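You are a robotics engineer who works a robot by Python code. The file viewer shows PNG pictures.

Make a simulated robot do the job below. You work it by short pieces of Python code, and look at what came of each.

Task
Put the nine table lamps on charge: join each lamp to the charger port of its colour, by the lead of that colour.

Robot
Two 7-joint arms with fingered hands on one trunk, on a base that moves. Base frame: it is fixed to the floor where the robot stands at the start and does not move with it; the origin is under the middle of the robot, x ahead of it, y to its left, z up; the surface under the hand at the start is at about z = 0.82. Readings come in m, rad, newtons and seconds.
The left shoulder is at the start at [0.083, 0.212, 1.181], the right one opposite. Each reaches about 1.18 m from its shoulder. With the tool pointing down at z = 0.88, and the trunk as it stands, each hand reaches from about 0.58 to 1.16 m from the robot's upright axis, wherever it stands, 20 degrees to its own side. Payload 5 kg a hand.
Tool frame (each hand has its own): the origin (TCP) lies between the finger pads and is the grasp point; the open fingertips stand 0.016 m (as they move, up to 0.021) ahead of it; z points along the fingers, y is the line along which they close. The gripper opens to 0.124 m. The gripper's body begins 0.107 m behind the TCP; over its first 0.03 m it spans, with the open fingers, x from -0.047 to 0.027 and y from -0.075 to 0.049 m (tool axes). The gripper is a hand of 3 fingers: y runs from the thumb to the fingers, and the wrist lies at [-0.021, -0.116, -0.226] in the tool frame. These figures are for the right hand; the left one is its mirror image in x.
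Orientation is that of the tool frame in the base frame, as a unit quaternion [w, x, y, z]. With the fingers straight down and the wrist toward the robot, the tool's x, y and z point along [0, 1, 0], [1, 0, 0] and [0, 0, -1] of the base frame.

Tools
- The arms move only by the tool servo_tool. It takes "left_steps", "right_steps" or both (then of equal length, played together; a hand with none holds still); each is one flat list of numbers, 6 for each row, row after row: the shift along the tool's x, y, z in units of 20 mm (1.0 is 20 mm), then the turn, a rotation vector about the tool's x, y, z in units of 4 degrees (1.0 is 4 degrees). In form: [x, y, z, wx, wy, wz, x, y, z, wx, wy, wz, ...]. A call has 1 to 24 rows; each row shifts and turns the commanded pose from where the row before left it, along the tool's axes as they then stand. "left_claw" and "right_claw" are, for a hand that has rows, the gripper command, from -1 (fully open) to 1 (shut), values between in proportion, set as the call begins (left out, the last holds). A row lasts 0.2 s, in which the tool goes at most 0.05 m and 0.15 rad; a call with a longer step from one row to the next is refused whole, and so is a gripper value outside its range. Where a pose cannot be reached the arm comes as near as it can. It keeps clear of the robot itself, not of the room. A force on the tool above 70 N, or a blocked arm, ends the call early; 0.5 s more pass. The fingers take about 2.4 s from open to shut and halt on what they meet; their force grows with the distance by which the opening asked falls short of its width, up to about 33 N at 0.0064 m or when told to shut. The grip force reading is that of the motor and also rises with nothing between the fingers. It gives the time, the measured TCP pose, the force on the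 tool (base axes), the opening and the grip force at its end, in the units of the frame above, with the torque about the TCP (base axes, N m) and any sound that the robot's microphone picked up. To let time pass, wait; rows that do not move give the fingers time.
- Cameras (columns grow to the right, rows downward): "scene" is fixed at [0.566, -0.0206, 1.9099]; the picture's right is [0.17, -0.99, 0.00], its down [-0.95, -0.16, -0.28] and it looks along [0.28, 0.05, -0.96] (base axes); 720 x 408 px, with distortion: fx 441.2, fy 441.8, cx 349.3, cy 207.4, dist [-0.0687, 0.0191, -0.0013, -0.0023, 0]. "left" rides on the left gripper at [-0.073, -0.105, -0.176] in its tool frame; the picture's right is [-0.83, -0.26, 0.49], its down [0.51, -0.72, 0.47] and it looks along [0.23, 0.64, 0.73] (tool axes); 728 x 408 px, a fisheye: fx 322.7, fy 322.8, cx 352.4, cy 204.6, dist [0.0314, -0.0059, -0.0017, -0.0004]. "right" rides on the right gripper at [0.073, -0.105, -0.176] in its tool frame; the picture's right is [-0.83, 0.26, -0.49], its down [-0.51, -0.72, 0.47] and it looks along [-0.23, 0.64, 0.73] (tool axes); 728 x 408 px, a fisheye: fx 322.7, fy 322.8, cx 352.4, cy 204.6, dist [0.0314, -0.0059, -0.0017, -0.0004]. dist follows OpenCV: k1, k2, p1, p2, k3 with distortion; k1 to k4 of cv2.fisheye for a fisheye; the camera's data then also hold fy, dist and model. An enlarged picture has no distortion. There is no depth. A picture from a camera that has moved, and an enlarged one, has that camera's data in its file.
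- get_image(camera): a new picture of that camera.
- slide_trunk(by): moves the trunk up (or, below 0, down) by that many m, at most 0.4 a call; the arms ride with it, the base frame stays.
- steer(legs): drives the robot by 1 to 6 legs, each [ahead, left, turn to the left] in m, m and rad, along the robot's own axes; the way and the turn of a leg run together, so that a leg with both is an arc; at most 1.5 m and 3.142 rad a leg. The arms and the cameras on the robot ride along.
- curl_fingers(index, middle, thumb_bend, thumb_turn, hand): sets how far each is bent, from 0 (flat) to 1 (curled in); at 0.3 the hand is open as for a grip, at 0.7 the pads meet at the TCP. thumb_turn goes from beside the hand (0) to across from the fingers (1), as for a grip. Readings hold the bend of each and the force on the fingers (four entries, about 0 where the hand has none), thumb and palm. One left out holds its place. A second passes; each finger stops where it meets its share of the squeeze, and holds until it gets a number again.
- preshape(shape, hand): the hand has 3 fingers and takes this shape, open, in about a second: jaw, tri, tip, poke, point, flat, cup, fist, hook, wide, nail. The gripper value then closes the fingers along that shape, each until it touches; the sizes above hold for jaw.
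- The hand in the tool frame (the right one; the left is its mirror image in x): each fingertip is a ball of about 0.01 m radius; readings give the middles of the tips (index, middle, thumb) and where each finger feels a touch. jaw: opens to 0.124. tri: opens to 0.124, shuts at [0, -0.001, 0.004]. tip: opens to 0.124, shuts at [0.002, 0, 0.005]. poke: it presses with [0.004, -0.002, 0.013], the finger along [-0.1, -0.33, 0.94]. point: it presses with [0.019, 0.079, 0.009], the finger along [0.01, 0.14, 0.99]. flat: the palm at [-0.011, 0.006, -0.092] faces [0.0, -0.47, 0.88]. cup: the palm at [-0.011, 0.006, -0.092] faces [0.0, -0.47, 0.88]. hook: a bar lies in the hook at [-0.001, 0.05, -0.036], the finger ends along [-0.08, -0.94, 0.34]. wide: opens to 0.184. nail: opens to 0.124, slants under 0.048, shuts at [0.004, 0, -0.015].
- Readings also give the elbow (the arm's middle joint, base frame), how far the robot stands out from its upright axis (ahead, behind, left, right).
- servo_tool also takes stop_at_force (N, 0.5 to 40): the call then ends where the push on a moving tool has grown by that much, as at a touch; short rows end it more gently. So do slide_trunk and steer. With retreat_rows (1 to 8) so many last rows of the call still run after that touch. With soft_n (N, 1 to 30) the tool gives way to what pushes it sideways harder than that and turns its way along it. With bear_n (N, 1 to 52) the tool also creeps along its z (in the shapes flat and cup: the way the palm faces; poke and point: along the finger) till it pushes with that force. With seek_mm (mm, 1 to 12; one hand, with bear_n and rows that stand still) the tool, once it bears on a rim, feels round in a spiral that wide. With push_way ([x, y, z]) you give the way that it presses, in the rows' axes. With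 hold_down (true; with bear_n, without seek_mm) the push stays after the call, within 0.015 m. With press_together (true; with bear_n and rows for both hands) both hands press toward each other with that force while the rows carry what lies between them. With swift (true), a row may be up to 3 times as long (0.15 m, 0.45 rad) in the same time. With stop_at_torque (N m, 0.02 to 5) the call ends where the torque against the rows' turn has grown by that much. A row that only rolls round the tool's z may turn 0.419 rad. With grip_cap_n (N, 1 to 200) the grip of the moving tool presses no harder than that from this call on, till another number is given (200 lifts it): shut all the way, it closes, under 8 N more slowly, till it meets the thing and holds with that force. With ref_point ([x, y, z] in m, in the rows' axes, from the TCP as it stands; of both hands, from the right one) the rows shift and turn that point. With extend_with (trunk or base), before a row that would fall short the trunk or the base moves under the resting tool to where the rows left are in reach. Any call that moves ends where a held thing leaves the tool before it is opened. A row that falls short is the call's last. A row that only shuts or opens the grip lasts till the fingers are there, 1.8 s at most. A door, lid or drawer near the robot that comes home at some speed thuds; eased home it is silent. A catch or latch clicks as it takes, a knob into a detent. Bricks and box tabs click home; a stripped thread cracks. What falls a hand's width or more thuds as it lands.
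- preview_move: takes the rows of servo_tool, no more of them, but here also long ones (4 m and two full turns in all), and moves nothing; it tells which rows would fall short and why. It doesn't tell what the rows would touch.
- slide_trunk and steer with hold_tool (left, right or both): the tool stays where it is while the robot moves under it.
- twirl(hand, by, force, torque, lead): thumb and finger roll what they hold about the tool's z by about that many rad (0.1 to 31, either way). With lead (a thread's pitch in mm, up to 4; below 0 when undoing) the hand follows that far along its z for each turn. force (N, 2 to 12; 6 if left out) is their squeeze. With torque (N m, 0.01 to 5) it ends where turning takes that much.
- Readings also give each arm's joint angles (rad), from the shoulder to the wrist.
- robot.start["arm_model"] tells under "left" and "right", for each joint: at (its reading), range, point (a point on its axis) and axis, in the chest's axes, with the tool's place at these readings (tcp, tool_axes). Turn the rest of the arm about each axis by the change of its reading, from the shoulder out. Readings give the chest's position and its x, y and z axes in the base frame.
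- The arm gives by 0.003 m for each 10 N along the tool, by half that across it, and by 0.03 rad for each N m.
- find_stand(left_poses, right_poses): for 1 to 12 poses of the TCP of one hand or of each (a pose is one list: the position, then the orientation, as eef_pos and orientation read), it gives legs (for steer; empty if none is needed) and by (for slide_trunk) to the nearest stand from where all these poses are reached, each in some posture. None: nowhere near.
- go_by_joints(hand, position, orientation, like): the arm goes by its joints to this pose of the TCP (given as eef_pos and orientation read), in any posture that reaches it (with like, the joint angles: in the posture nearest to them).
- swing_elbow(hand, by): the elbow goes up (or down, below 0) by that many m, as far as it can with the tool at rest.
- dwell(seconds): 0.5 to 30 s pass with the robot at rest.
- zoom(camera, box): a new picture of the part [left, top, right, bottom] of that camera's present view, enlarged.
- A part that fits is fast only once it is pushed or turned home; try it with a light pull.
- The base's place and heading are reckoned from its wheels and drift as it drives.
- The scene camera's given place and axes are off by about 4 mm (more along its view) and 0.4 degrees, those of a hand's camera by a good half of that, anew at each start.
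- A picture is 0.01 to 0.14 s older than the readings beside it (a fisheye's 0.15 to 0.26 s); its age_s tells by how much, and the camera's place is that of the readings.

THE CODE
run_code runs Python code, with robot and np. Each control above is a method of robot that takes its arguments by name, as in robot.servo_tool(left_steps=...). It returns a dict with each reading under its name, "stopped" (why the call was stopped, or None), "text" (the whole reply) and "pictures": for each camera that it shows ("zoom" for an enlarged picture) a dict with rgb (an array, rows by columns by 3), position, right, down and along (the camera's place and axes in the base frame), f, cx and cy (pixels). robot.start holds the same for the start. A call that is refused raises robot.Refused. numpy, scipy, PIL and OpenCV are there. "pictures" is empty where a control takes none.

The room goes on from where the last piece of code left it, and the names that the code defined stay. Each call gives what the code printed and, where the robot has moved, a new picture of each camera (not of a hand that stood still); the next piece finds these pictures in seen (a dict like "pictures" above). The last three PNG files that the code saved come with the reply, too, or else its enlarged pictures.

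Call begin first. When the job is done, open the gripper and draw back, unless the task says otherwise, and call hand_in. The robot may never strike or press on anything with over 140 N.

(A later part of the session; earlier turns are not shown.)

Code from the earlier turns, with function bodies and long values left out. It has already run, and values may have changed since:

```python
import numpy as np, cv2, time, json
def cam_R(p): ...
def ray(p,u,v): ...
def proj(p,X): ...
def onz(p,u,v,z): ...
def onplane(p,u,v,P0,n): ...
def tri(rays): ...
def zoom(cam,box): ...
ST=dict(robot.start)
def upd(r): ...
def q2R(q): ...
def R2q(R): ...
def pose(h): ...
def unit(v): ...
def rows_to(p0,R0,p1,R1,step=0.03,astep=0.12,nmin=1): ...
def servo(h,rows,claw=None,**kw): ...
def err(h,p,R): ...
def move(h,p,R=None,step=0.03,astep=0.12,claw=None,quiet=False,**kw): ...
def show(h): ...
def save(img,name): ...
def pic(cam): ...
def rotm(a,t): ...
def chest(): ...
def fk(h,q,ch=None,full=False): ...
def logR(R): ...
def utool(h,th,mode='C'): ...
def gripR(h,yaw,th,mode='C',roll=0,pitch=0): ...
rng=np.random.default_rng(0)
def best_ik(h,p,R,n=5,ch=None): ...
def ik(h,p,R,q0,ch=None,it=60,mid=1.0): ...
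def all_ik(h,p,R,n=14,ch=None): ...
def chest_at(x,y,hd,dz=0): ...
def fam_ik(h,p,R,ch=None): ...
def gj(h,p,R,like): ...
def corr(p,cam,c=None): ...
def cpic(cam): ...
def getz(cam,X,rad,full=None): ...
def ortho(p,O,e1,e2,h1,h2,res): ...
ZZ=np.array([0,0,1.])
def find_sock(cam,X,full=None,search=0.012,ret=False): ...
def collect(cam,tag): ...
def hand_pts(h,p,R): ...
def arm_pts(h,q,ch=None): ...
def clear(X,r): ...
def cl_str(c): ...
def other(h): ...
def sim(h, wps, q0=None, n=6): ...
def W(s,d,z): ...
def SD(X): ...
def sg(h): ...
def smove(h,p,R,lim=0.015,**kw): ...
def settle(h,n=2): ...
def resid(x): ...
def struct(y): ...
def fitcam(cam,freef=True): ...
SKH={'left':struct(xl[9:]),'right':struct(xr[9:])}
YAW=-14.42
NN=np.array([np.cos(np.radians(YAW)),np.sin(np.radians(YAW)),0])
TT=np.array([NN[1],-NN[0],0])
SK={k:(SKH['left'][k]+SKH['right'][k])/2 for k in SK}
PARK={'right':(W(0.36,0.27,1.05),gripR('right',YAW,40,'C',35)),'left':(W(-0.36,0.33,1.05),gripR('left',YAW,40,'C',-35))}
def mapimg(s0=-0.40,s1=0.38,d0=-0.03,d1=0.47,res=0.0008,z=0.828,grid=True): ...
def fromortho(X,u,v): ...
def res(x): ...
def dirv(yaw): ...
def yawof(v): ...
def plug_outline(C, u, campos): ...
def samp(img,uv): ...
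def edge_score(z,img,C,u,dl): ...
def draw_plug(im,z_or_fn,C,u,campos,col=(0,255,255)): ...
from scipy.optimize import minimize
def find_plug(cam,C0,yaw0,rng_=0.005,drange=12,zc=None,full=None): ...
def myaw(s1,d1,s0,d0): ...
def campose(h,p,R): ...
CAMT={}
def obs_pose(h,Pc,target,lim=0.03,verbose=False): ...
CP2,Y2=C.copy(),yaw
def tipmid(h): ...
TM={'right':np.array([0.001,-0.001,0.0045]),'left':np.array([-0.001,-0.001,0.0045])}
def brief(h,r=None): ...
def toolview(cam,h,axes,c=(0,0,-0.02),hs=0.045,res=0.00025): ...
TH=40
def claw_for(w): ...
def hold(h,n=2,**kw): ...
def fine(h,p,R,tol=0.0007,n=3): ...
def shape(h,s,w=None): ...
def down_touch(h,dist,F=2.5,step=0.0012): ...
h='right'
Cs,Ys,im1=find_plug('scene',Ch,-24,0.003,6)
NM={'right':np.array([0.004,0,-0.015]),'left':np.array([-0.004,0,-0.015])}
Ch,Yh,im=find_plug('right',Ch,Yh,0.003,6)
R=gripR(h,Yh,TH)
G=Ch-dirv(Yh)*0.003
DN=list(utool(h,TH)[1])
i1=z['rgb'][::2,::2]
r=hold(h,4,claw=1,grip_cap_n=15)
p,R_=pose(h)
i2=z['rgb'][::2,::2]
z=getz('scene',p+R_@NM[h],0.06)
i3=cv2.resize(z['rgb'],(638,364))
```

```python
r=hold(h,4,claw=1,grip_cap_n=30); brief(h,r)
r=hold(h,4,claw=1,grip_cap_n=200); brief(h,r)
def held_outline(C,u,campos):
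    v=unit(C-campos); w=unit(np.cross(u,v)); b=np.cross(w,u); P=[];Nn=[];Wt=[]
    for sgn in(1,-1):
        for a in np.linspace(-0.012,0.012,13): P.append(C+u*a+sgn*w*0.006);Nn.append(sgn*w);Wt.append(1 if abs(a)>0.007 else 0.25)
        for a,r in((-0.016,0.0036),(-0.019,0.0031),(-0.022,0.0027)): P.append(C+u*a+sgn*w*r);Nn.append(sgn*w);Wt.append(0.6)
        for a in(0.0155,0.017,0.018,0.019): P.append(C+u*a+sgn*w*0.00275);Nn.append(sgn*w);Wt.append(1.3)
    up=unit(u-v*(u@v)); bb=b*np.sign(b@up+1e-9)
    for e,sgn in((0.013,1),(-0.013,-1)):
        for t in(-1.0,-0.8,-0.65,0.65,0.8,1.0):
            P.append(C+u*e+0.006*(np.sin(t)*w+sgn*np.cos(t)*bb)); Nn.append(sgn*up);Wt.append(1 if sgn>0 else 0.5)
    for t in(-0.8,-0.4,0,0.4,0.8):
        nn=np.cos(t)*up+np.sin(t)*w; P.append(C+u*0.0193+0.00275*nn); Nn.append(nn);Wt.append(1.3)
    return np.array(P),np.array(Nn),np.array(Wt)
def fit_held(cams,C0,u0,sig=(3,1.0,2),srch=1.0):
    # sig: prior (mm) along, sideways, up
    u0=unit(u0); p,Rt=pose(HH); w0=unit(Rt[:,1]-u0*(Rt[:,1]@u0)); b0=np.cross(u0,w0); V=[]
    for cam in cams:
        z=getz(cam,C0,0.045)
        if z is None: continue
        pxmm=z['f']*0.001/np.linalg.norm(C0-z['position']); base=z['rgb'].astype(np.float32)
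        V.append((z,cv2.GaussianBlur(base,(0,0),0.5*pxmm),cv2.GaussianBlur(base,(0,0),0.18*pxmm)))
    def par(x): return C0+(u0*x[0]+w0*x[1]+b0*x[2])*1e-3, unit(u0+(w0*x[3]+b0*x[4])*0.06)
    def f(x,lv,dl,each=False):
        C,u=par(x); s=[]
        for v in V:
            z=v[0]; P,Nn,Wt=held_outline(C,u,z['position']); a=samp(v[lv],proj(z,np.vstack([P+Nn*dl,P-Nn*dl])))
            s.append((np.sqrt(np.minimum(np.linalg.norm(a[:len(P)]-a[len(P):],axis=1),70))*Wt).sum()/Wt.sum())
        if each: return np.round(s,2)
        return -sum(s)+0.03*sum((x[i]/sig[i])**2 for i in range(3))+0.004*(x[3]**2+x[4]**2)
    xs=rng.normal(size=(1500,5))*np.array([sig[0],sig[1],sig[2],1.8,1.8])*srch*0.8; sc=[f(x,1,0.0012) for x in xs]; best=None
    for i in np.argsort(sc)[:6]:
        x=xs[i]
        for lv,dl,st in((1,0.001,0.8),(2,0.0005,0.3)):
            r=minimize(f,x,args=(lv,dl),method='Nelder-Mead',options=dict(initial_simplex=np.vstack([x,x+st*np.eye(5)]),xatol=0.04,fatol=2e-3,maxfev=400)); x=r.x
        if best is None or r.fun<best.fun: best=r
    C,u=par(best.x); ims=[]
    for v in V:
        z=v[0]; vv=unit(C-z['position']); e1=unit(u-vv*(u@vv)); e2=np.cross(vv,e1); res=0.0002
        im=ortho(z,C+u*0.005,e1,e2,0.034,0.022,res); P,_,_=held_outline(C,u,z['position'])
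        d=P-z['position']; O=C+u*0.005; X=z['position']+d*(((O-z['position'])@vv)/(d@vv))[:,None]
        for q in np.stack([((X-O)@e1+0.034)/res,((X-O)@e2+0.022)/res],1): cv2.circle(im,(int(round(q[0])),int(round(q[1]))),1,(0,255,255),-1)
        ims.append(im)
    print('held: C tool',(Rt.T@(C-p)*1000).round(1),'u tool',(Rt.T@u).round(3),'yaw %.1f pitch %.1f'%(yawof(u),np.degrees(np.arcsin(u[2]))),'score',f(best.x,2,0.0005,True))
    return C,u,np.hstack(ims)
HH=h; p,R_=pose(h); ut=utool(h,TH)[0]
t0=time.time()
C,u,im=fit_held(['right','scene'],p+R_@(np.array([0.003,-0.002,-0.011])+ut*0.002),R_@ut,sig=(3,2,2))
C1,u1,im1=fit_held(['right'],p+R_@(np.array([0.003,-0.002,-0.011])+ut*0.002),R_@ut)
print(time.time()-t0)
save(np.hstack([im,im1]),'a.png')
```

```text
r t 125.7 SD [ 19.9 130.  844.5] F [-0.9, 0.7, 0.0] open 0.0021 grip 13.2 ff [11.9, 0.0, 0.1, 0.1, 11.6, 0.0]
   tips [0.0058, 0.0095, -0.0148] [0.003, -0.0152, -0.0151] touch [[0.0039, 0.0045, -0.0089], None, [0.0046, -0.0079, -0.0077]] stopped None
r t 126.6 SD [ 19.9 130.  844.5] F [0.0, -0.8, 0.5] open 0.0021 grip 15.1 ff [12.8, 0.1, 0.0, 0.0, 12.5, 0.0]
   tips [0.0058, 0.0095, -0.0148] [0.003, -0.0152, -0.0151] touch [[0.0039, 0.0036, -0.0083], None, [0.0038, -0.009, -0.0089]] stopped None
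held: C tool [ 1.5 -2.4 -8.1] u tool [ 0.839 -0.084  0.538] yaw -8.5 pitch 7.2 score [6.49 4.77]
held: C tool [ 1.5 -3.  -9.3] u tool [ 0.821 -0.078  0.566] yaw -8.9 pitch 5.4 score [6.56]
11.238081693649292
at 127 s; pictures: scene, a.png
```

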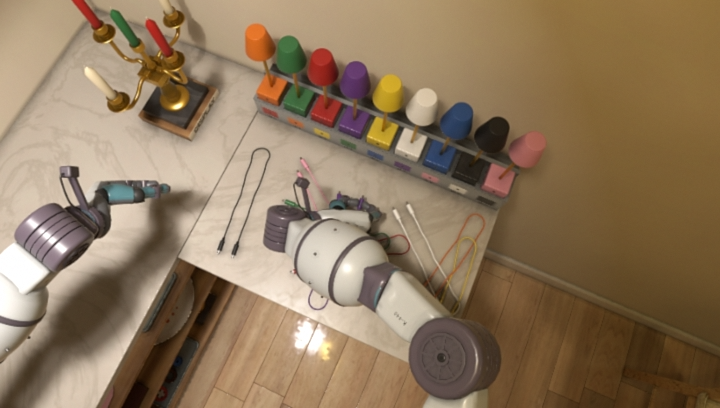

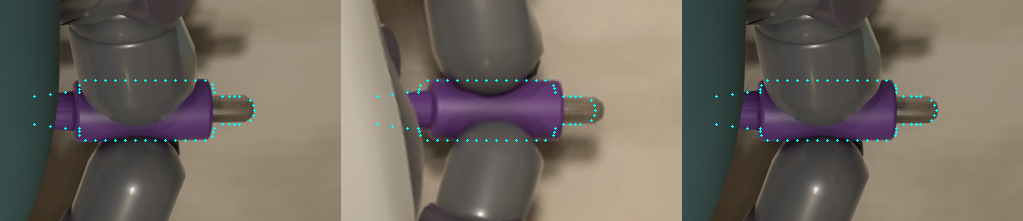

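```python
INH={}
def set_inh(h,C,u): p,Rt=pose(h); INH[h]=(Rt.T@(C-p),Rt.T@u)
def plug_now(h): p,Rt=pose(h); return p+Rt@INH[h][0],Rt@INH[h][1]
def plugR(h,U,roll):
    # tool orientation that lays the held plug along U; roll>0 lifts the thumb side
    u=INH[h][1]; y=unit(np.array([0,1.,0])-u*u[1]); U=unit(U)
    Y=unit(np.cross(U,ZZ))*sg(h)
    return rotm(U,np.radians(roll*sg(h)))@np.array([U,Y,np.cross(U,Y)]).T@np.array([u,y,np.cross(u,y)])
def tcp_for(h,C,R): return np.array(C)-R@INH[h][0]
set_inh(h,C,u)
Ri=plugR(h,NN,20); sk=SKH[h]['p_purple']
Cpre=sk-NN*(0.022+0.03)
print(cl_str(sim(h,[(tcp_for(h,sk-NN*0.013,Ri),Ri)])[0]))
smove(h,tcp_for(h,Cpre,Ri),Ri,step=0.012,astep=0.06,lim=0.005); r=hold(h); brief(h,r)
for Pc in(W(-0.14,0.10,0.97),W(-0.16,0.12,1.0),W(-0.18,0.14,1.03),W(-0.2,0.12,0.95)):
    b=obs_pose('left',Pc,Cpre,lim=0.025)
    print(None if b is None else (b[0],SD(b[1]),b[3],cl_str(sim('left',[(b[1],b[2])])[0])))
```

```text
lamp 2 tip -4 wall 81 cand 299 tab 35 jm 374 -e -0 oth 222
move right err [-0.1 -1.9  0.8] 0.24 F [0.2, 0.1, -0.6]
r t 129.5 SD [ 78.4  49.3 850.9] F [-0.7, -1.0, -0.8] open 0.0021 grip 15.3 ff [13.2, 0.1, 0.0, 0.0, 12.3, 0.0]
   tips [0.0058, 0.0095, -0.0148] [0.003, -0.0152, -0.0151] touch [[0.0035, 0.0039, -0.0081], None, [0.005, -0.0081, -0.0094]] stopped None
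None
None
None
None
at 130 s; pictures: scene, right
```

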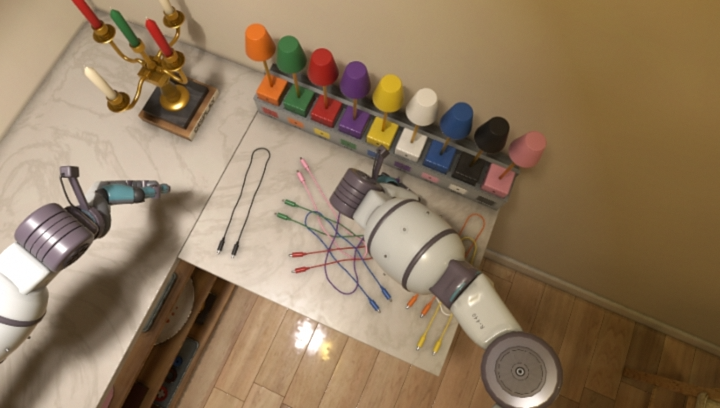

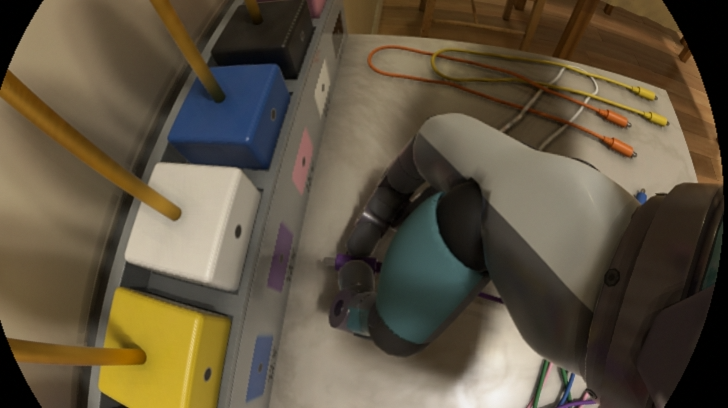

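```python
def visible(cp,X,h):
    uv=proj(cp,X); u=uv[0] if h=='left' else 728-uv[0]
    return (410<u<660 and 25<uv[1]<385) or (250<u<660 and 25<uv[1]<80)
def obs_search(h,target,vdes,n=4000,lim=0.03,dist=0.3,extra=None):
    vdes=unit(vdes); q0=np.array(ST[h+'_joint angles']); Xo,ro=arm_pts(other(h),ST[other(h)+'_joint angles'])
    if extra is not None: Xo=np.vstack([Xo,extra[0]]); ro=np.r_[ro,extra[1]]
    c=[]; s0=SD(target)[0]
    for i in range(n):
        R=gripR(h,YAW+sg(h)*rng.uniform(-10,110),rng.uniform(20,100),'C',sg(h)*rng.uniform(-20,70))
        p=W(s0+sg(h)*rng.uniform(0.05,0.32),rng.uniform(0.05,0.3),rng.uniform(0.87,1.05))
        cp=campose(h,p,R)
        if not visible(cp,target,h): continue
        X,r=hand_pts(h,p,R)
        if min(clear(X,r).values())<lim: continue
        v=cp['position']-target; c.append((np.arccos(unit(v)@vdes)+1.5*max(0,np.linalg.norm(v)-dist),p,R))
    c.sort(key=lambda t:t[0])
    for cost,p,R in c[:150]:
        q,e,mg,pts=ik(h,p,R,q0,it=30)
        if e>0.002 or mg<0.25: continue
        X,r=arm_pts(h,q); oth=(np.linalg.norm(X[:,None]-Xo[None],axis=2)-r[:,None]-ro[None]).min()
        if min(clear(X,r).values())<lim or oth<0.035: continue
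        w,_=sim(h,[(p,R)])
        if min(w['lamp'],w['cand'],w['wall'],w['tab'],w['oth'])<0.02 or w['-e']<-0.004: continue
        print('obs cost %.2f cam'%cost,SD(campose(h,p,R)['position']),'tcp',SD(p),cl_str(w)); return p,R
    print('no pose',len(c))
t0=time.time()
b=obs_search('left',Cpre,-TT*1-NN*0.3+ZZ*0.4); print(time.time()-t0)
if b: smove('left',*b); hold('left')
```

```text
obs cost 0.26 cam [-0.3072  0.1491  1.0295] tcp [-0.1277  0.1426  0.9051] lamp 115 tip 122 wall 200 cand 44 tab 30 jm 687 -e -0 oth 118
0.9421126842498779
move left err [ 0.4 -0.9 -3. ] 0.17 F [0.8, -0.1, 0.0]
at 134 s; pictures: scene, left
```

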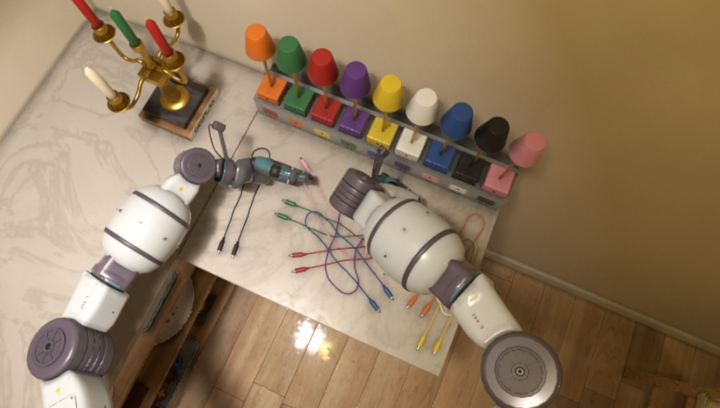

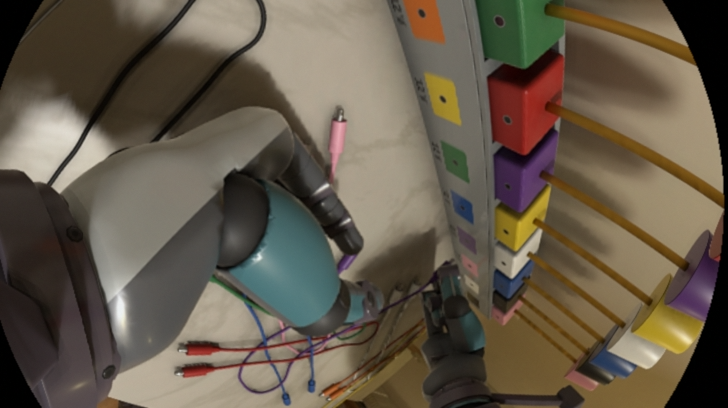

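```python
def lookat(cam,X,rad,n=500,full=None):
    z=getz(cam,X,rad*1.35,full); v=unit(X-z['position']); e1=unit(np.cross(v,ZZ)) if abs(v[2])<0.93 else unit(TT-v*(TT@v)); e2=np.cross(v,e1)
    return ortho(z,X,e1,e2,rad,rad,2*rad/(n-1))[:n,:n]
C,u=plug_now(h)
C,u,im=fit_held(['right','left'],C,u,sig=(2,2,2))
save(im,'a.png')
p,R_=pose(h)
save(np.hstack([lookat('left',C,0.06),lookat('scene',p+R_@CAMT[h][0],0.08)]),'b.png')
print(SD(p+R_@CAMT[h][0]))
z=getz('left',p+R_@np.array([0.04,-0.06,-0.1]),0.14); save(z['rgb'],'c.png')
```

```text
held: C tool [ 4.8 -1.9 -6.8] u tool [ 0.824 -0.156  0.544] yaw -10.3 pitch 0.9 score [3.96 6.51]
[0.0376 0.0793 1.0692]
at 134 s; pictures: a.png, b.png, c.png
```

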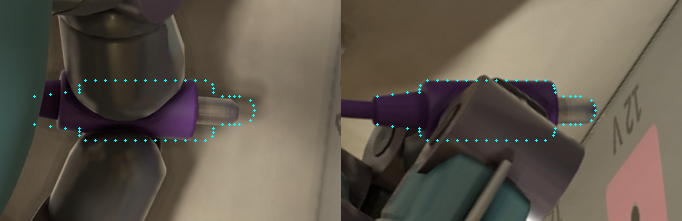

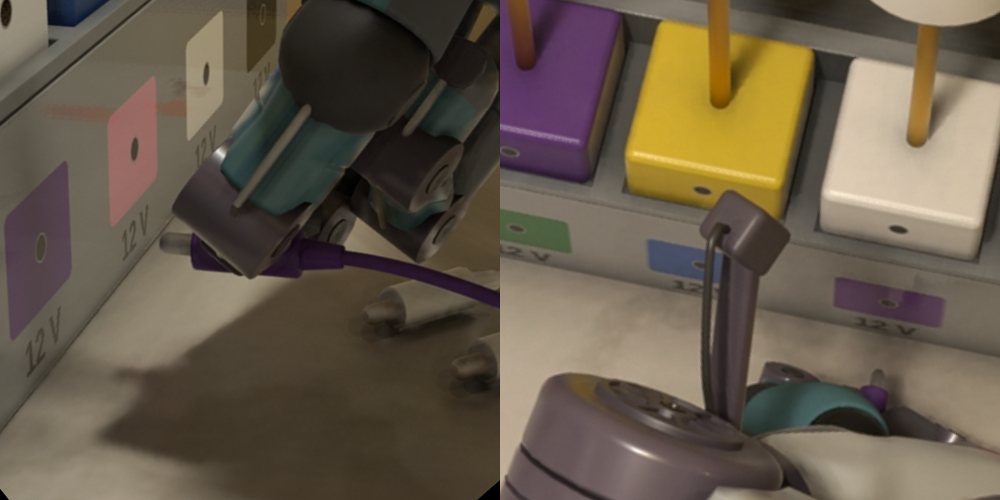

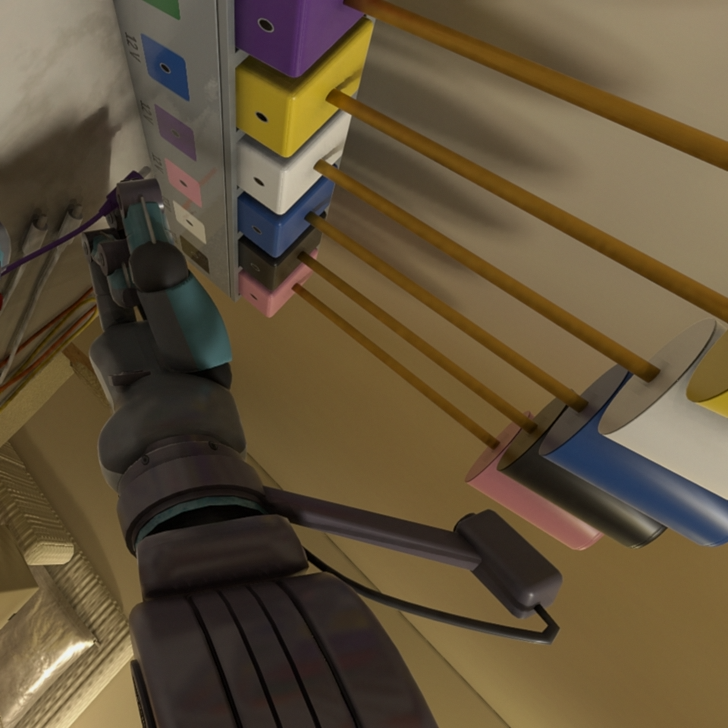

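```python
def prep(z,X):
    pxmm=z['f']*0.001/np.linalg.norm(X-z['position']); base=np.log(z['rgb'].astype(np.float32)+14)*85
    return cv2.GaussianBlur(base,(0,0),0.45*pxmm),cv2.GaussianBlur(base,(0,0),0.18*pxmm)
def fit_view(cam,C0,u0,ra=5,rw=4,rang=9,full=None):
    # the plug's shift and turn across this camera's line of sight
    z=getz(cam,C0,0.045,full)
    if z is None: return None
    u0=unit(u0); v=unit(C0-z['position']); w=unit(np.cross(v,u0)); e1=unit(u0-v*(u0@v)); I=prep(z,C0)
    def par(x): return C0+(e1*x[0]+w*x[1])*1e-3, unit(u0+w*x[2]*0.06)
    def f(x,lv,dl):
        C,u=par(x); P,Nn,Wt=held_outline(C,u,z['position']); a=samp(I[lv],proj(z,np.vstack([P+Nn*dl,P-Nn*dl])))
        return -(np.sqrt(np.minimum(np.linalg.norm(a[:len(P)]-a[len(P):],axis=1),60))*Wt).sum()/Wt.sum()+0.002*(x[0]**2+x[1]**2+x[2]**2)
    g=[(a,b,c) for a in np.arange(-ra,ra+.1,1.25) for b in np.arange(-rw,rw+.1,1.0) for c in np.arange(-rang,rang+.1,3)/3.44]
    sc=[f(x,0,0.001) for x in g]; best=None
    for i in np.argsort(sc)[:6]:
        x=np.array(g[i]); r=minimize(f,x,args=(1,0.0005),method='Nelder-Mead',options=dict(initial_simplex=np.vstack([x,x+0.5*np.eye(3)]),xatol=0.03,fatol=2e-3))
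        if best is None or r.fun<best.fun: best=r
    C,u=par(best.x); vv=unit(C-z['position']); e1=unit(u-vv*(u@vv)); e2=np.cross(vv,e1); res=0.0002
    if e2[2]>0.3: e2=-e2
    O=C+u*0.005; im=ortho(z,O,e1,e2,0.032,0.018,res); P,_,_=held_outline(C,u,z['position'])
    m=np.percentile(im,90); im=np.clip(im*min(2.5,190/max(m,1)),0,255).astype(np.uint8)
    d=P-z['position']; X=z['position']+d*(((O-z['position'])@vv)/(d@vv))[:,None]
    for q in np.stack([((X-O)@e1+0.032)/res,((X-O)@e2+0.018)/res],1): cv2.circle(im,(int(round(q[0])),int(round(q[1]))),1,(0,255,255),-1)
    return dict(cam=cam,C=C,u=u,w=unit(np.cross(vv,u)),v=vv,pos=z['position'],im=im,score=-best.fun,x=best.x)
def two_u(a,b):
    u=unit(np.cross(a['w'],b['w'])); return u*np.sign(u@a['u'])
def ang(u): return 'yaw %+.1f pitch %+.1f'%(yawof(u)-YAW,np.degrees(np.arcsin(u[2])))
def align_obs(h,key,cams):
    C,u=plug_now(h); Vs=[]
    for cam in cams:
        f=cpic(cam); a=fit_view(cam,C,u,full=f)
        if a is None: print(cam,'no view'); continue
        X0=SKH.get(cam,SK)[key]; o=find_sock2(cam,X0,f)
        a['sock']=o['X']; a['ss']=o['score']; tip=a['C']+a['u']*0.022
        # where the tip would meet the face if pushed along NN, against the socket, across the line of sight
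        wn=unit(np.cross(o['X']-a['pos'],NN)); a['wn']=wn; a['e']=(o['X']-tip)@wn; Vs.append(a)
        print(' ',cam,'score %.2f'%a['score'],'x',a['x'].round(1),'sock %.2f'%o['score'],((o['X']-X0)*1000).round(1),'wn(s,z)',np.array([wn@TT,wn[2]]).round(2),'e %.1f'%(a['e']*1000),'gap %.1f'%((o['X']-tip)@NN*1000),'turn %.1f'%np.degrees(np.arcsin(a['w']@NN)))
    return Vs
def find_sock2(cam,X,f,search=0.009):
    z=getz(cam,X,0.02,f); res=0.00015; hs=search+0.006
    im=ortho(z,X,TT,-ZZ,hs,hs,res); g=im.astype(np.float32).sum(2)
    n=int(0.0042/res); yy,xx=np.mgrid[-n:n+1,-n:n+1]*res; r=np.hypot(xx,yy)
    T=np.clip((r-0.003)/0.0006,0,1).astype(np.float32); M=(r<0.0039).astype(np.float32)
    c=np.nan_to_num(cv2.matchTemplate(g,T,cv2.TM_CCOEFF_NORMED,mask=M),nan=0,posinf=0,neginf=0); j,i=np.unravel_index(np.argmax(c),c.shape)
    cv2.circle(im,(int(i+n),int(j+n)),int(0.005/res),(0,255,255),1)
    return dict(X=np.array(X)+TT*(-hs+(i+n)*res)-ZZ*(-hs+(j+n)*res),score=float(c[j,i]),im=im)
Vs=align_obs(h,'p_purple',['right','left','scene'])
print(ang(two_u(Vs[0],Vs[1])),ang(two_u(Vs[2],Vs[1])))
save(np.hstack([a['im'] for a in Vs]),'a.png')
```

```text
right score 5.25 x [-0.3  0.2  0.3] sock 0.96 [0.2 0.7 1. ] wn(s,z) [0.98 0.18] e -3.1 gap 30.1 turn -1.2
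  left score 6.12 x [ 3.3  0.8 -0.3] sock 0.90 [1.7 6.7 1. ] wn(s,z) [0.4  0.92] e -4.2 gap 27.6 turn 0.8
  scene score 4.05 x [1.5 0.5 0. ] sock 0.88 [-0.  -0.1  0.8] wn(s,z) [ 1.   -0.04] e -2.6 gap 28.9 turn -0.1
yaw -1.5 pitch -1.5 yaw -0.1 pitch -0.9
at 134 s; pictures: a.png
```

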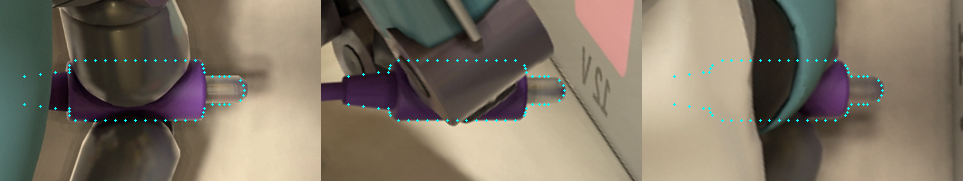

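```python
def solve_off(Vs):
    A=np.array([[a['wn']@TT,a['wn'][2]] for a in Vs]); b=np.array([a['e'] for a in Vs])
    x=np.linalg.solve(A.T@A+0.02*np.eye(2),A.T@b); return TT*x[0]+ZZ*x[1]
def rel(h,d,step=0.005,**kw):
    p,R=pose(h); d=np.array(d,float); n=max(1,int(np.ceil(np.linalg.norm(d)/step)))
    return servo(h,[list(R.T@d/n/0.02)+[0,0,0]]*n,**kw)
off=solve_off(Vs[:2]); print(off*1000)
p0=pose(h)[0]
rel(h,off+NN*0.022); r=hold(h); print('went',((pose(h)[0]-p0)@np.array([TT,NN,ZZ]).T*1000).round(1))
Vs=align_obs(h,'p_purple',['right','left'])
print(ang(two_u(Vs[0],Vs[1])),solve_off(Vs)@np.array([TT,ZZ]).T*1000)
C,u=plug_now(h)
save(np.hstack([a['im'] for a in Vs]),'a.png')
save(np.hstack([lookat('left',C+u*0.015,0.03,400),lookat('right',C+u*0.015,0.03,400)]),'b.png')
```

```text
[ 0.6355  2.4716 -3.4409]
went [-3.6 21.6 -3.3]
  right score 5.62 x [-2.   0.1 -0. ] sock 0.73 [-0.2 -0.7 -6.1] wn(s,z) [0.98 0.2 ] e 1.6 gap 10.1 turn 0.0
  left score 6.08 x [ 3.7  0.5 -0.2] sock 0.77 [1.7 6.5 1.2] wn(s,z) [0.4  0.92] e 0.6 gap 5.8 turn 0.4
yaw -0.1 pitch -0.5 [ 1.6291 -0.0326]
at 136 s; pictures: scene, right, a.png, b.png
```

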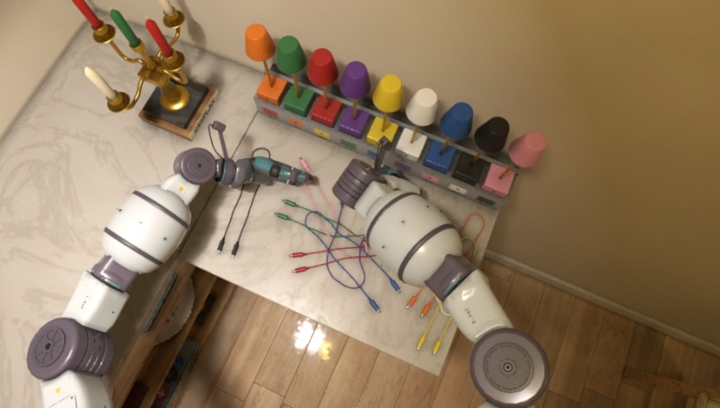

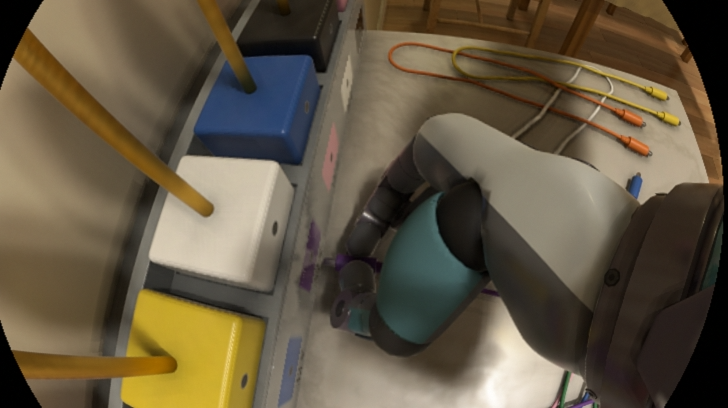

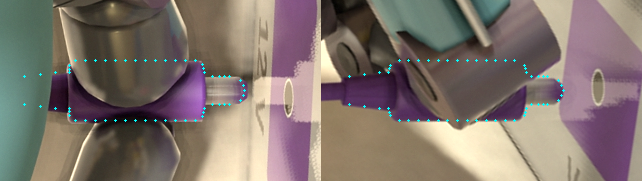

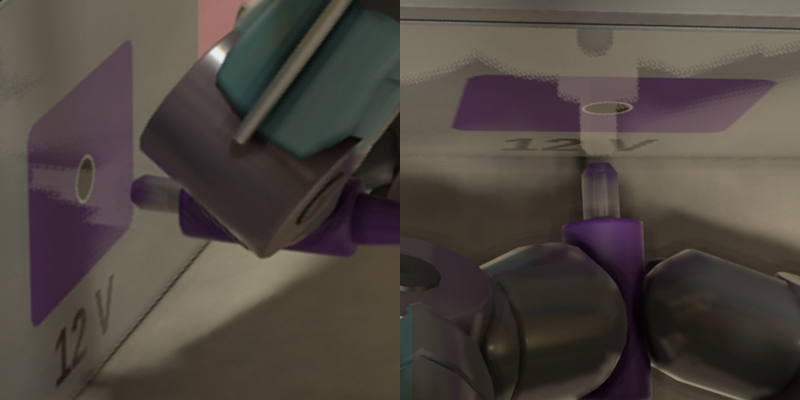

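```python
B3=np.array([TT,NN,ZZ])
def went(h,p0): return (B3@(pose(h)[0]-p0)*1000).round(1)
def FB(h,k='_wrist_force'): return (B3@np.array(ST[h+k])).round(1)
p0=pose(h)[0]
rel(h,solve_off(Vs)+NN*0.002); r=hold(h); print(went(h,p0))
r=rel(h,NN*0.016,step=0.001,stop_at_force=5); print(went(h,p0),FB(h)); brief(h,r)
r=hold(h,3); print(went(h,p0),FB(h,'_mean force'))
C,u=plug_now(h)
save(np.hstack([lookat('left',C+u*0.01,0.03,400),lookat('right',C+u*0.01,0.03,400)]),'b.png')
```

```text
[ 1.4  2.9 -0.1]
STOPPED stopped in row 15 (right hand): the force on the tool changed by as much as was asked; the commanded pose now lies on the row's line, as far along as the tool got
[ 0.6 14.  -0.7] [-0.7 -0.5 -1.1]
r t 141.0 SD [ 75.4  13.8 846.9] F [-0.3, 0.8, -1.1] open 0.0011 grip 32.6 ff [27.9, 0.0, 0.1, 0.0, 27.4, 0.0]
   tips [0.0062, 0.01, -0.013] [0.0031, -0.0146, -0.016] touch [[0.0054, 0.004, -0.0078], None, [0.0048, -0.0063, -0.0078]] stopped stopped in row 15 (right hand): the force on the tool changed by as much as was asked; the commanded pose now lies on the row's line, as far along as the tool got
[ 0.6 14.4 -0.8] [-0.4 -0.9 -0.2]
at 142 s; pictures: scene, right, b.png
```

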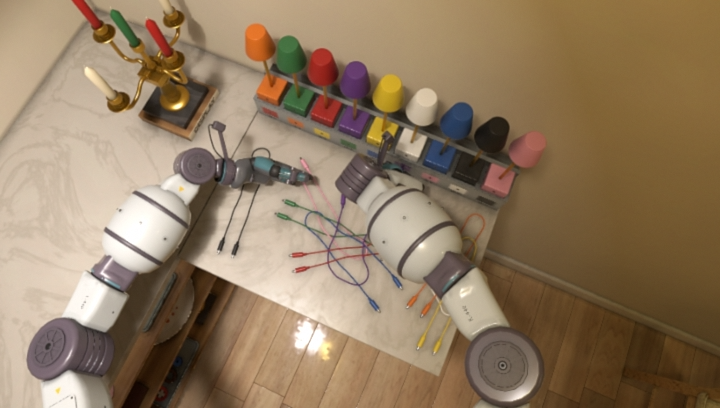

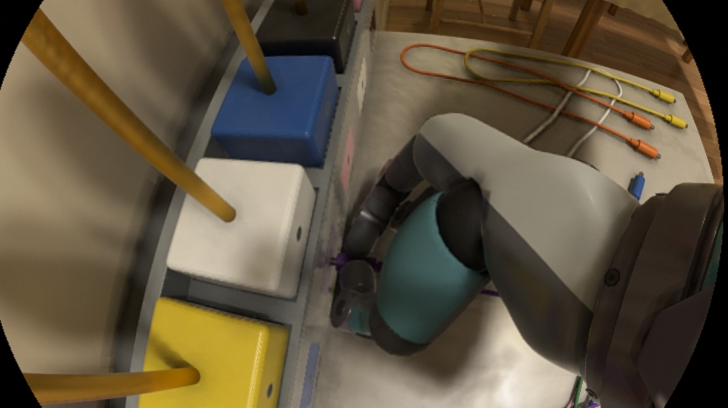

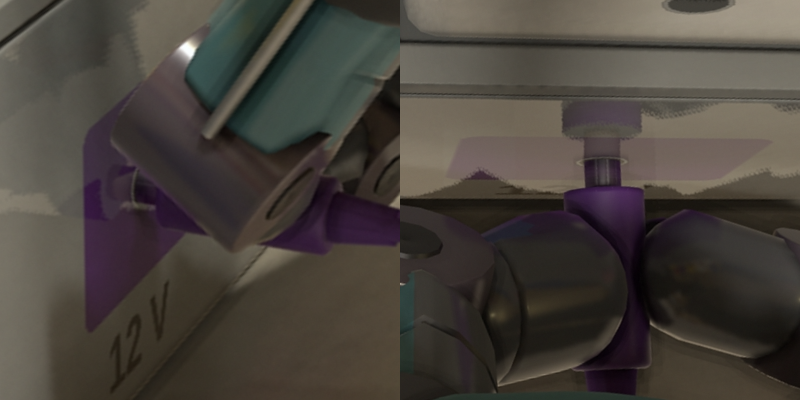

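```python
for i in range(3):
    r=rel(h,NN*0.003,step=0.0006,stop_at_force=14); print(went(h,p0),FB(h),r['stopped'],[l for l in r['text'].split('\n') if not l.startswith(('left','right','t:','trunk','robot','stands','chest'))])
    r=hold(h,3); print('   ',went(h,p0),FB(h,'_mean force'),ST[h+'_finger_force'],[l for l in r['text'].split('\n') if not l.startswith(('left','right','t:','trunk','robot','stands','chest'))])
    if FB(h,'_mean force')[1]<-10: break
brief(h,r)
C,u=plug_now(h)
save(np.hstack([lookat('left',C+u*0.01,0.03,400),lookat('right',C+u*0.01,0.03,400)]),'b.png')
```

```text
[ 1.1 15.9  0.1] [-1.2 -4.3 -0.6] None []
    [ 1.1 15.9  0.1] [-1.3 -4.2 -0.3] 32.9 []
[ 0.7 18.6  0.1] [-1.9 -4.2 -1. ] None ['heard: snap']
    [ 0.7 18.6  0.1] [-1.7 -4.6 -0.1] 33.4 []
[ 0.8 19.   0. ] [-1.4 -9.1 -2.3] None []
    [ 0.8 19.1  0. ] [-0.9 -9.9 -0.7] 33.4 []
r t 148.9 SD [ 75.5   8.7 847.6] F [-9.4, 3.2, -1.2] open 0.0009 grip 33.4 ff [30.1, 0.0, 0.1, 0.1, 29.2, 0.0]
   tips [0.0062, 0.01, -0.013] [0.0025, -0.0137, -0.0162] touch [[0.0054, 0.0042, -0.0063], None, [0.0049, -0.007, -0.0084]] stopped None
at 149 s; pictures: scene, right, b.png
```

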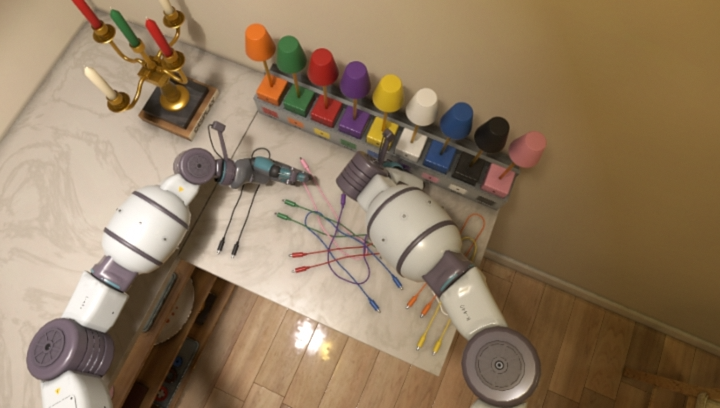

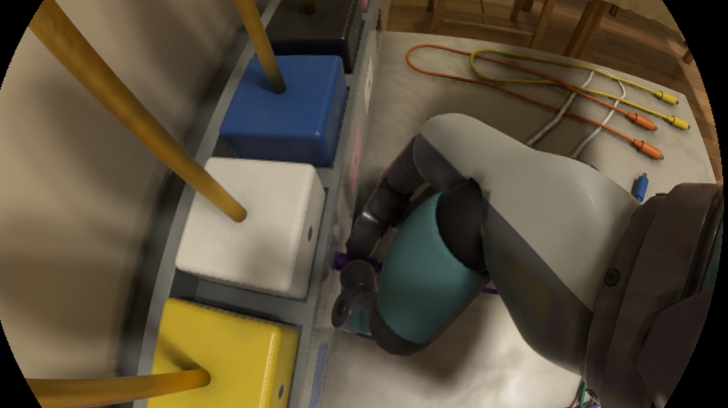

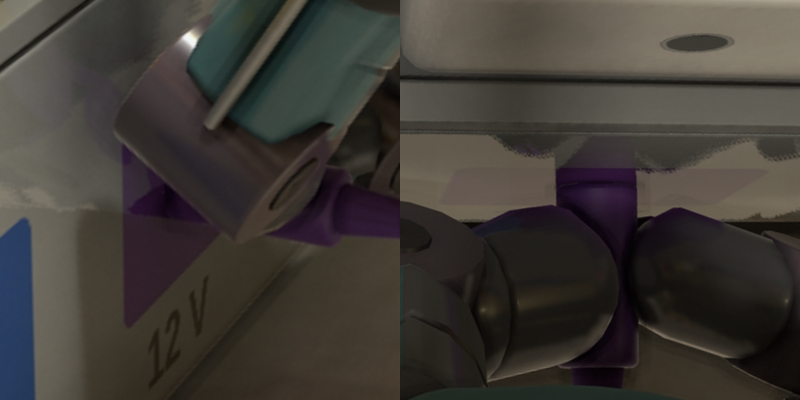

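```python
def heard(r): return [l for l in r['text'].split('\n') if l.startswith('heard')]
rel(h,-NN*0.0025,step=0.001); r=hold(h,3); print(went(h,p0),FB(h,'_mean force'),heard(r))
r=hold(h,4,claw=claw_for(0.026)); brief(h,r); print(heard(r))
r=rel(h,-NN*0.015+ZZ*0.025,step=0.005); print(heard(r))
r=rel(h,-NN*0.06+ZZ*0.05,step=0.015); hold(h)
save(np.hstack([lookat('left',sk-NN*0.03,0.06,400),lookat('right',sk-NN*0.03,0.06,400)]),'b.png')
smove('left',*PARK['left']); smove('right',*PARK['right'])
save(mapimg(res=0.001),'map.png')
```

```text
[ 0.9 18.8 -0.1] [-2.8 -2.3  1.5] []
r t 152.3 SD [ 76.6   8.3 845.8] F [0.1, -0.7, 1.1] open 0.0261 grip 0.1 ff [0.1, 0.0, 0.0, 0.0, 0.0, 0.0]
   tips [0.0038, 0.023, -0.0137] [0.0028, -0.024, -0.016] touch None stopped None
[]
[]
move left err [ 1.2  1.1 -0.1] 0.18 F [-0.3, 0.4, -0.3]
move right err [ 0.7 -3.2 -0.3] 0.47 F [-0.7, -0.1, -0.5]
at 162 s; pictures: scene, right, left, b.png, map.png
```

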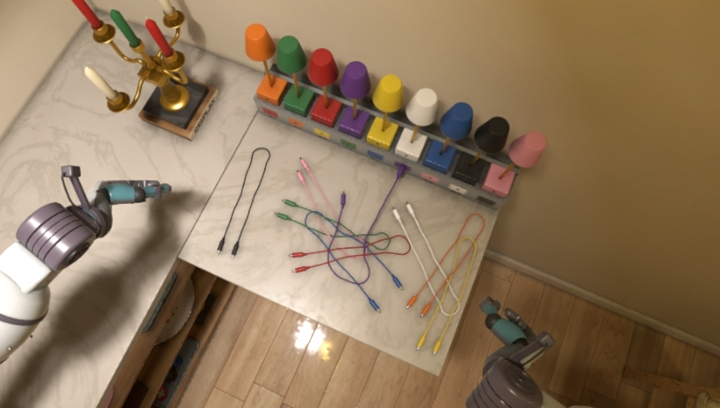

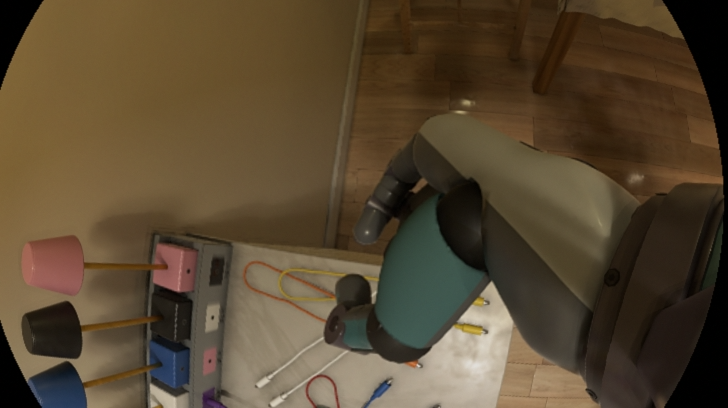

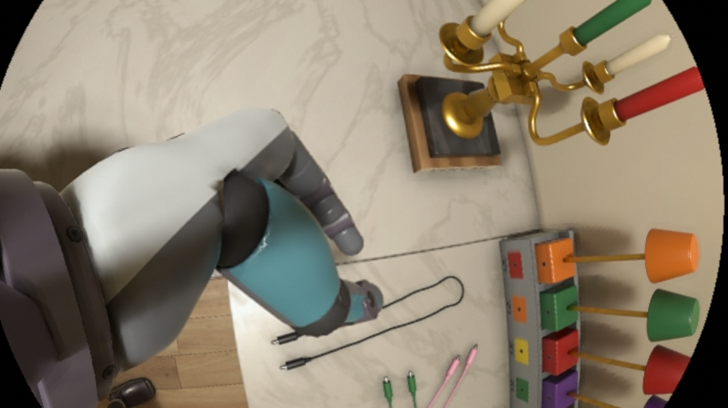

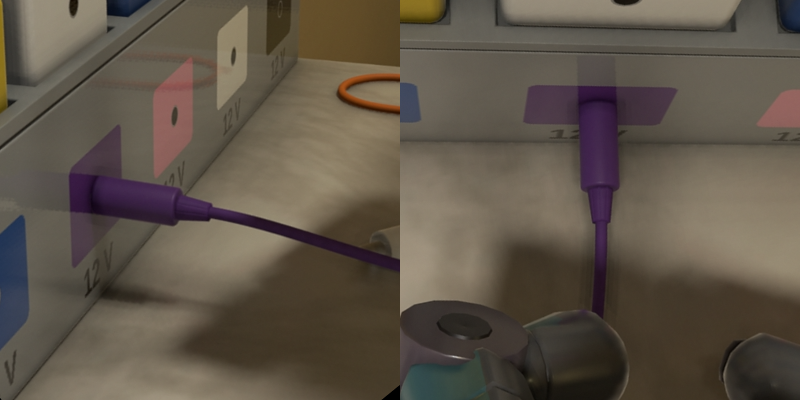

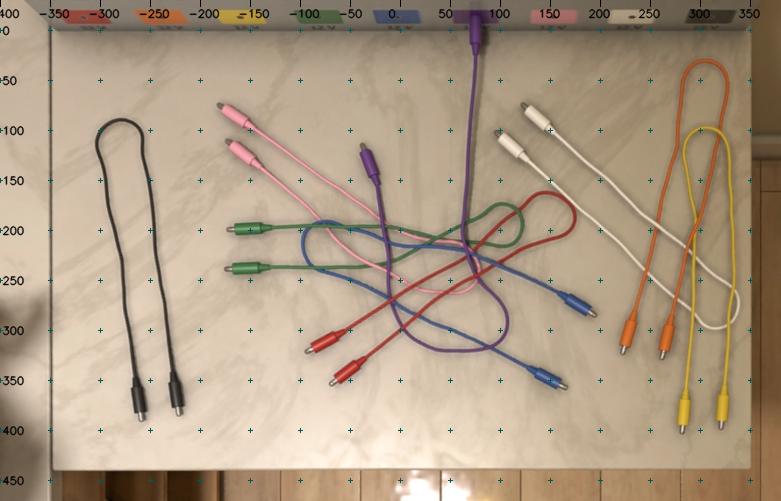

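```python
h='left'
shape(h,'tip',0.024)
A=W(-0.279,0.0895,0.822)
Rb=gripR(h,YAW-90,0)
print(cl_str(sim(h,[(A+[0,0,0.1],Rb),(A+[0,0,0.02],Rb)])[0]))
smove(h,W(-0.28,0.2,1.0),Rb)
smove(h,A+[0,0,0.06]-Rb@TM[h],Rb); hold(h)
z=getz(h,A,0.06); im=ortho(z,A,TT,-NN,0.04,0.04,0.00025); cv2.drawMarker(im,(160,160),(255,0,0),cv2.MARKER_CROSS,12,1)
save(im,'a.png'); print(ST['left_joint angles'])
```

```text
lamp 31 tip 58 wall 116 cand 35 tab 52 jm 100 -e -0 oth 490
move left err [-2.8  1.5 -1. ] 0.17 F [-0.4, 0.5, -0.2]
move left err [ 2.5 -1.5  2.6] 0.17 F [-0.6, -0.4, 0.2]
[1.972, 0.654, -1.454, 1.089, -1.819, 0.909, -2.916]
at 170 s; pictures: scene, left, a.png
```

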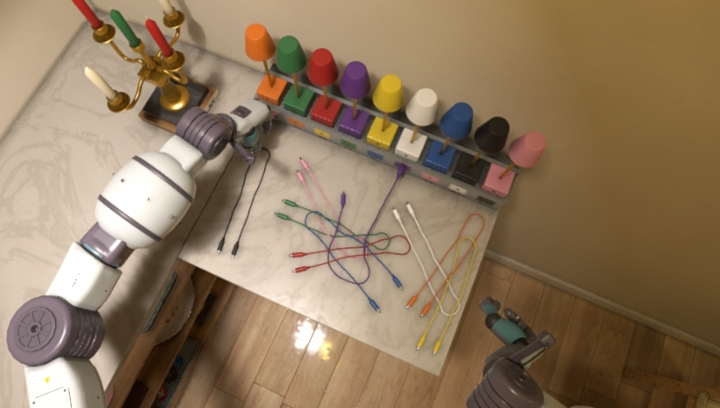

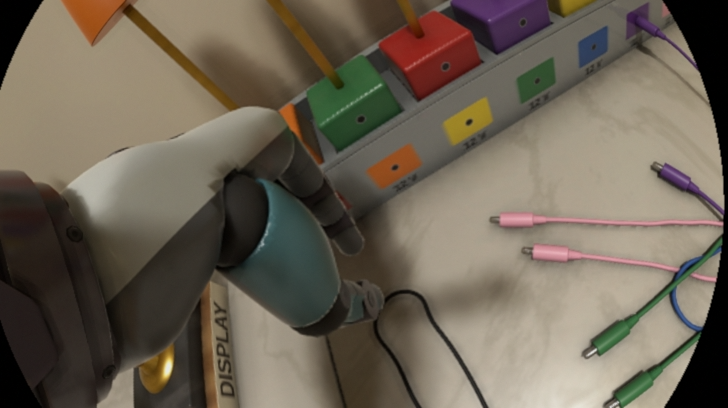

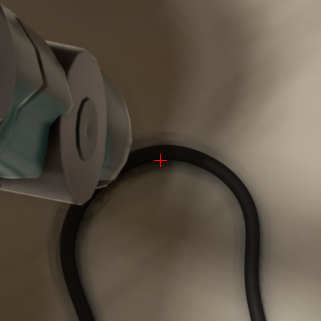

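```python
A=A+NN*0.0015
fine(h,A+[0,0,0.017]-Rb@TM[h],Rb)
r=down_touch(h,0.016); brief(h,r)
r=hold(h,8,claw=1,bear_n=4); brief(h,r)
i1=lookat(h,A,0.035,400)
r=rel(h,ZZ*0.03,step=0.006); r=hold(h); brief(h,r)
save(np.hstack([i1,lookat(h,A+ZZ*0.02,0.045,400)]),'a.png')
```

```text
STOPPED stopped in row 8 (left hand): the force on the tool changed by as much as was asked; the commanded pose now lies on the row's line, as far along as the tool got
l t 175.4 SD [-280.    87.3  836.9] F [-0.9, 0.2, 0.6] open 0.0247 grip 0.0 ff [0.2, 0.0, 0.1, 0.1, 0.1, 0.0]
   tips [-0.0018, 0.0203, 0.0056] [-0.0004, -0.0228, 0.0045] touch None stopped stopped in row 8 (left hand): the force on the tool changed by as much as was asked; the commanded pose now lies on the row's line, as far along as the tool got
l t 178.2 SD [-279.8   86.8  836.5] F [0.1, 0.9, 3.2] open 0.0 grip 32.8 ff [0.0, 0.1, 0.0, 0.0, 0.0, 0.0]
   tips [-0.0043, 0.0062, 0.0056] [0.0013, -0.0064, 0.0037] touch None stopped None
l t 180.0 SD [-277.9   86.7  863.1] F [0.1, 0.1, 0.2] open 0.0 grip 33.3 ff [0.1, 0.0, 0.0, 0.1, 0.0, 0.1]
   tips [-0.0043, 0.0062, 0.0056] [0.0013, -0.0064, 0.0037] touch None stopped None
at 180 s; pictures: scene, left, a.png
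```

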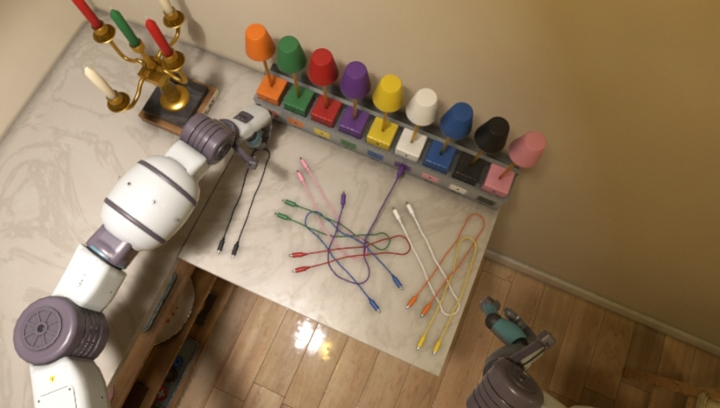

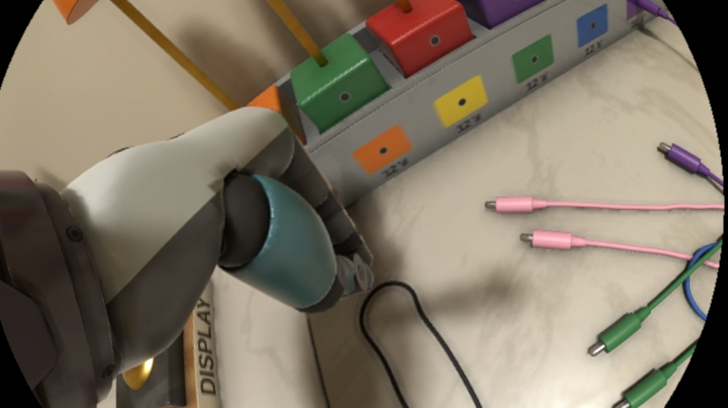

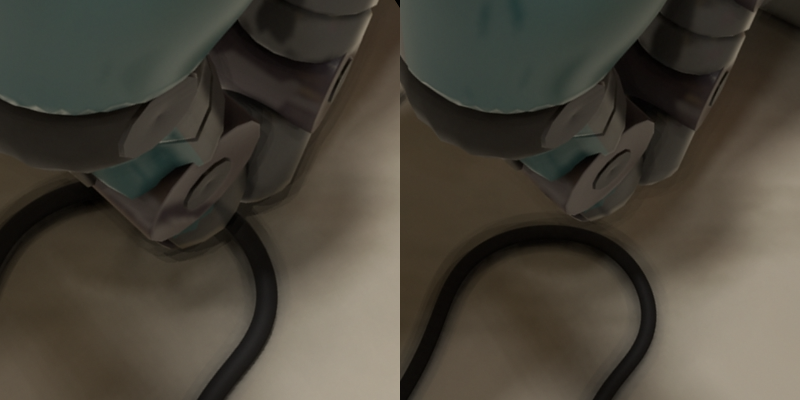

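```python
hold(h,2,claw=claw_for(0.024)); 
move(h,A+[0,0,0.05]-NN*0.03,Rb,quiet=True)
shape(h,'nail',0.016)
move(h,A+[0,0,0.03]-Rb@NM[h],Rb,quiet=True)
fine(h,A+[0,0,0.017]-Rb@NM[h],Rb)
r=down_touch(h,0.016); brief(h,r)
r=hold(h,8,claw=1,bear_n=3,grip_cap_n=12); brief(h,r)
i1=lookat(h,A,0.035,400)
r=rel(h,ZZ*0.025,step=0.005); r=hold(h); brief(h,r)
save(np.hstack([i1,lookat(h,A+ZZ*0.02,0.045,400)]),'a.png')
```

```text
STOPPED stopped in row 11 (left hand): the force on the tool changed by as much as was asked; the commanded pose now lies on the row's line, as far along as the tool got
l t 191.1 SD [-282.9   88.4  815.7] F [0.1, 0.1, 2.1] open 0.0152 grip 0.1 ff [1.7, 0.0, 0.0, 0.0, 0.0, 0.1]
   tips [-0.0056, 0.0178, -0.0139] [-0.0029, -0.0198, -0.0159] touch [[-0.0095, 0.0114, -0.0041], None, None] stopped stopped in row 11 (left hand): the force on the tool changed by as much as was asked; the commanded pose now lies on the row's line, as far along as the tool got
l t 193.5 SD [-282.5   87.8  815.5] F [0.1, 0.2, 2.3] open 0.0 grip 11.9 ff [0.5, 0.1, 0.1, 0.0, 0.1, 0.1]
   tips [-0.0059, 0.0074, -0.0135] [-0.0022, -0.0091, -0.0168] touch [[-0.0117, 0.0018, -0.005], None, None] stopped None
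l t 195.5 SD [-283.3   87.6  840.1] F [-0.1, -0.3, -0.8] open 0.0 grip 12.4 ff [0.0, 0.1, 0.0, 0.1, 0.0, 0.1]
   tips [-0.0059, 0.0074, -0.0135] [-0.0022, -0.0091, -0.0168] touch None stopped None
at 196 s; pictures: scene, left, a.png
```

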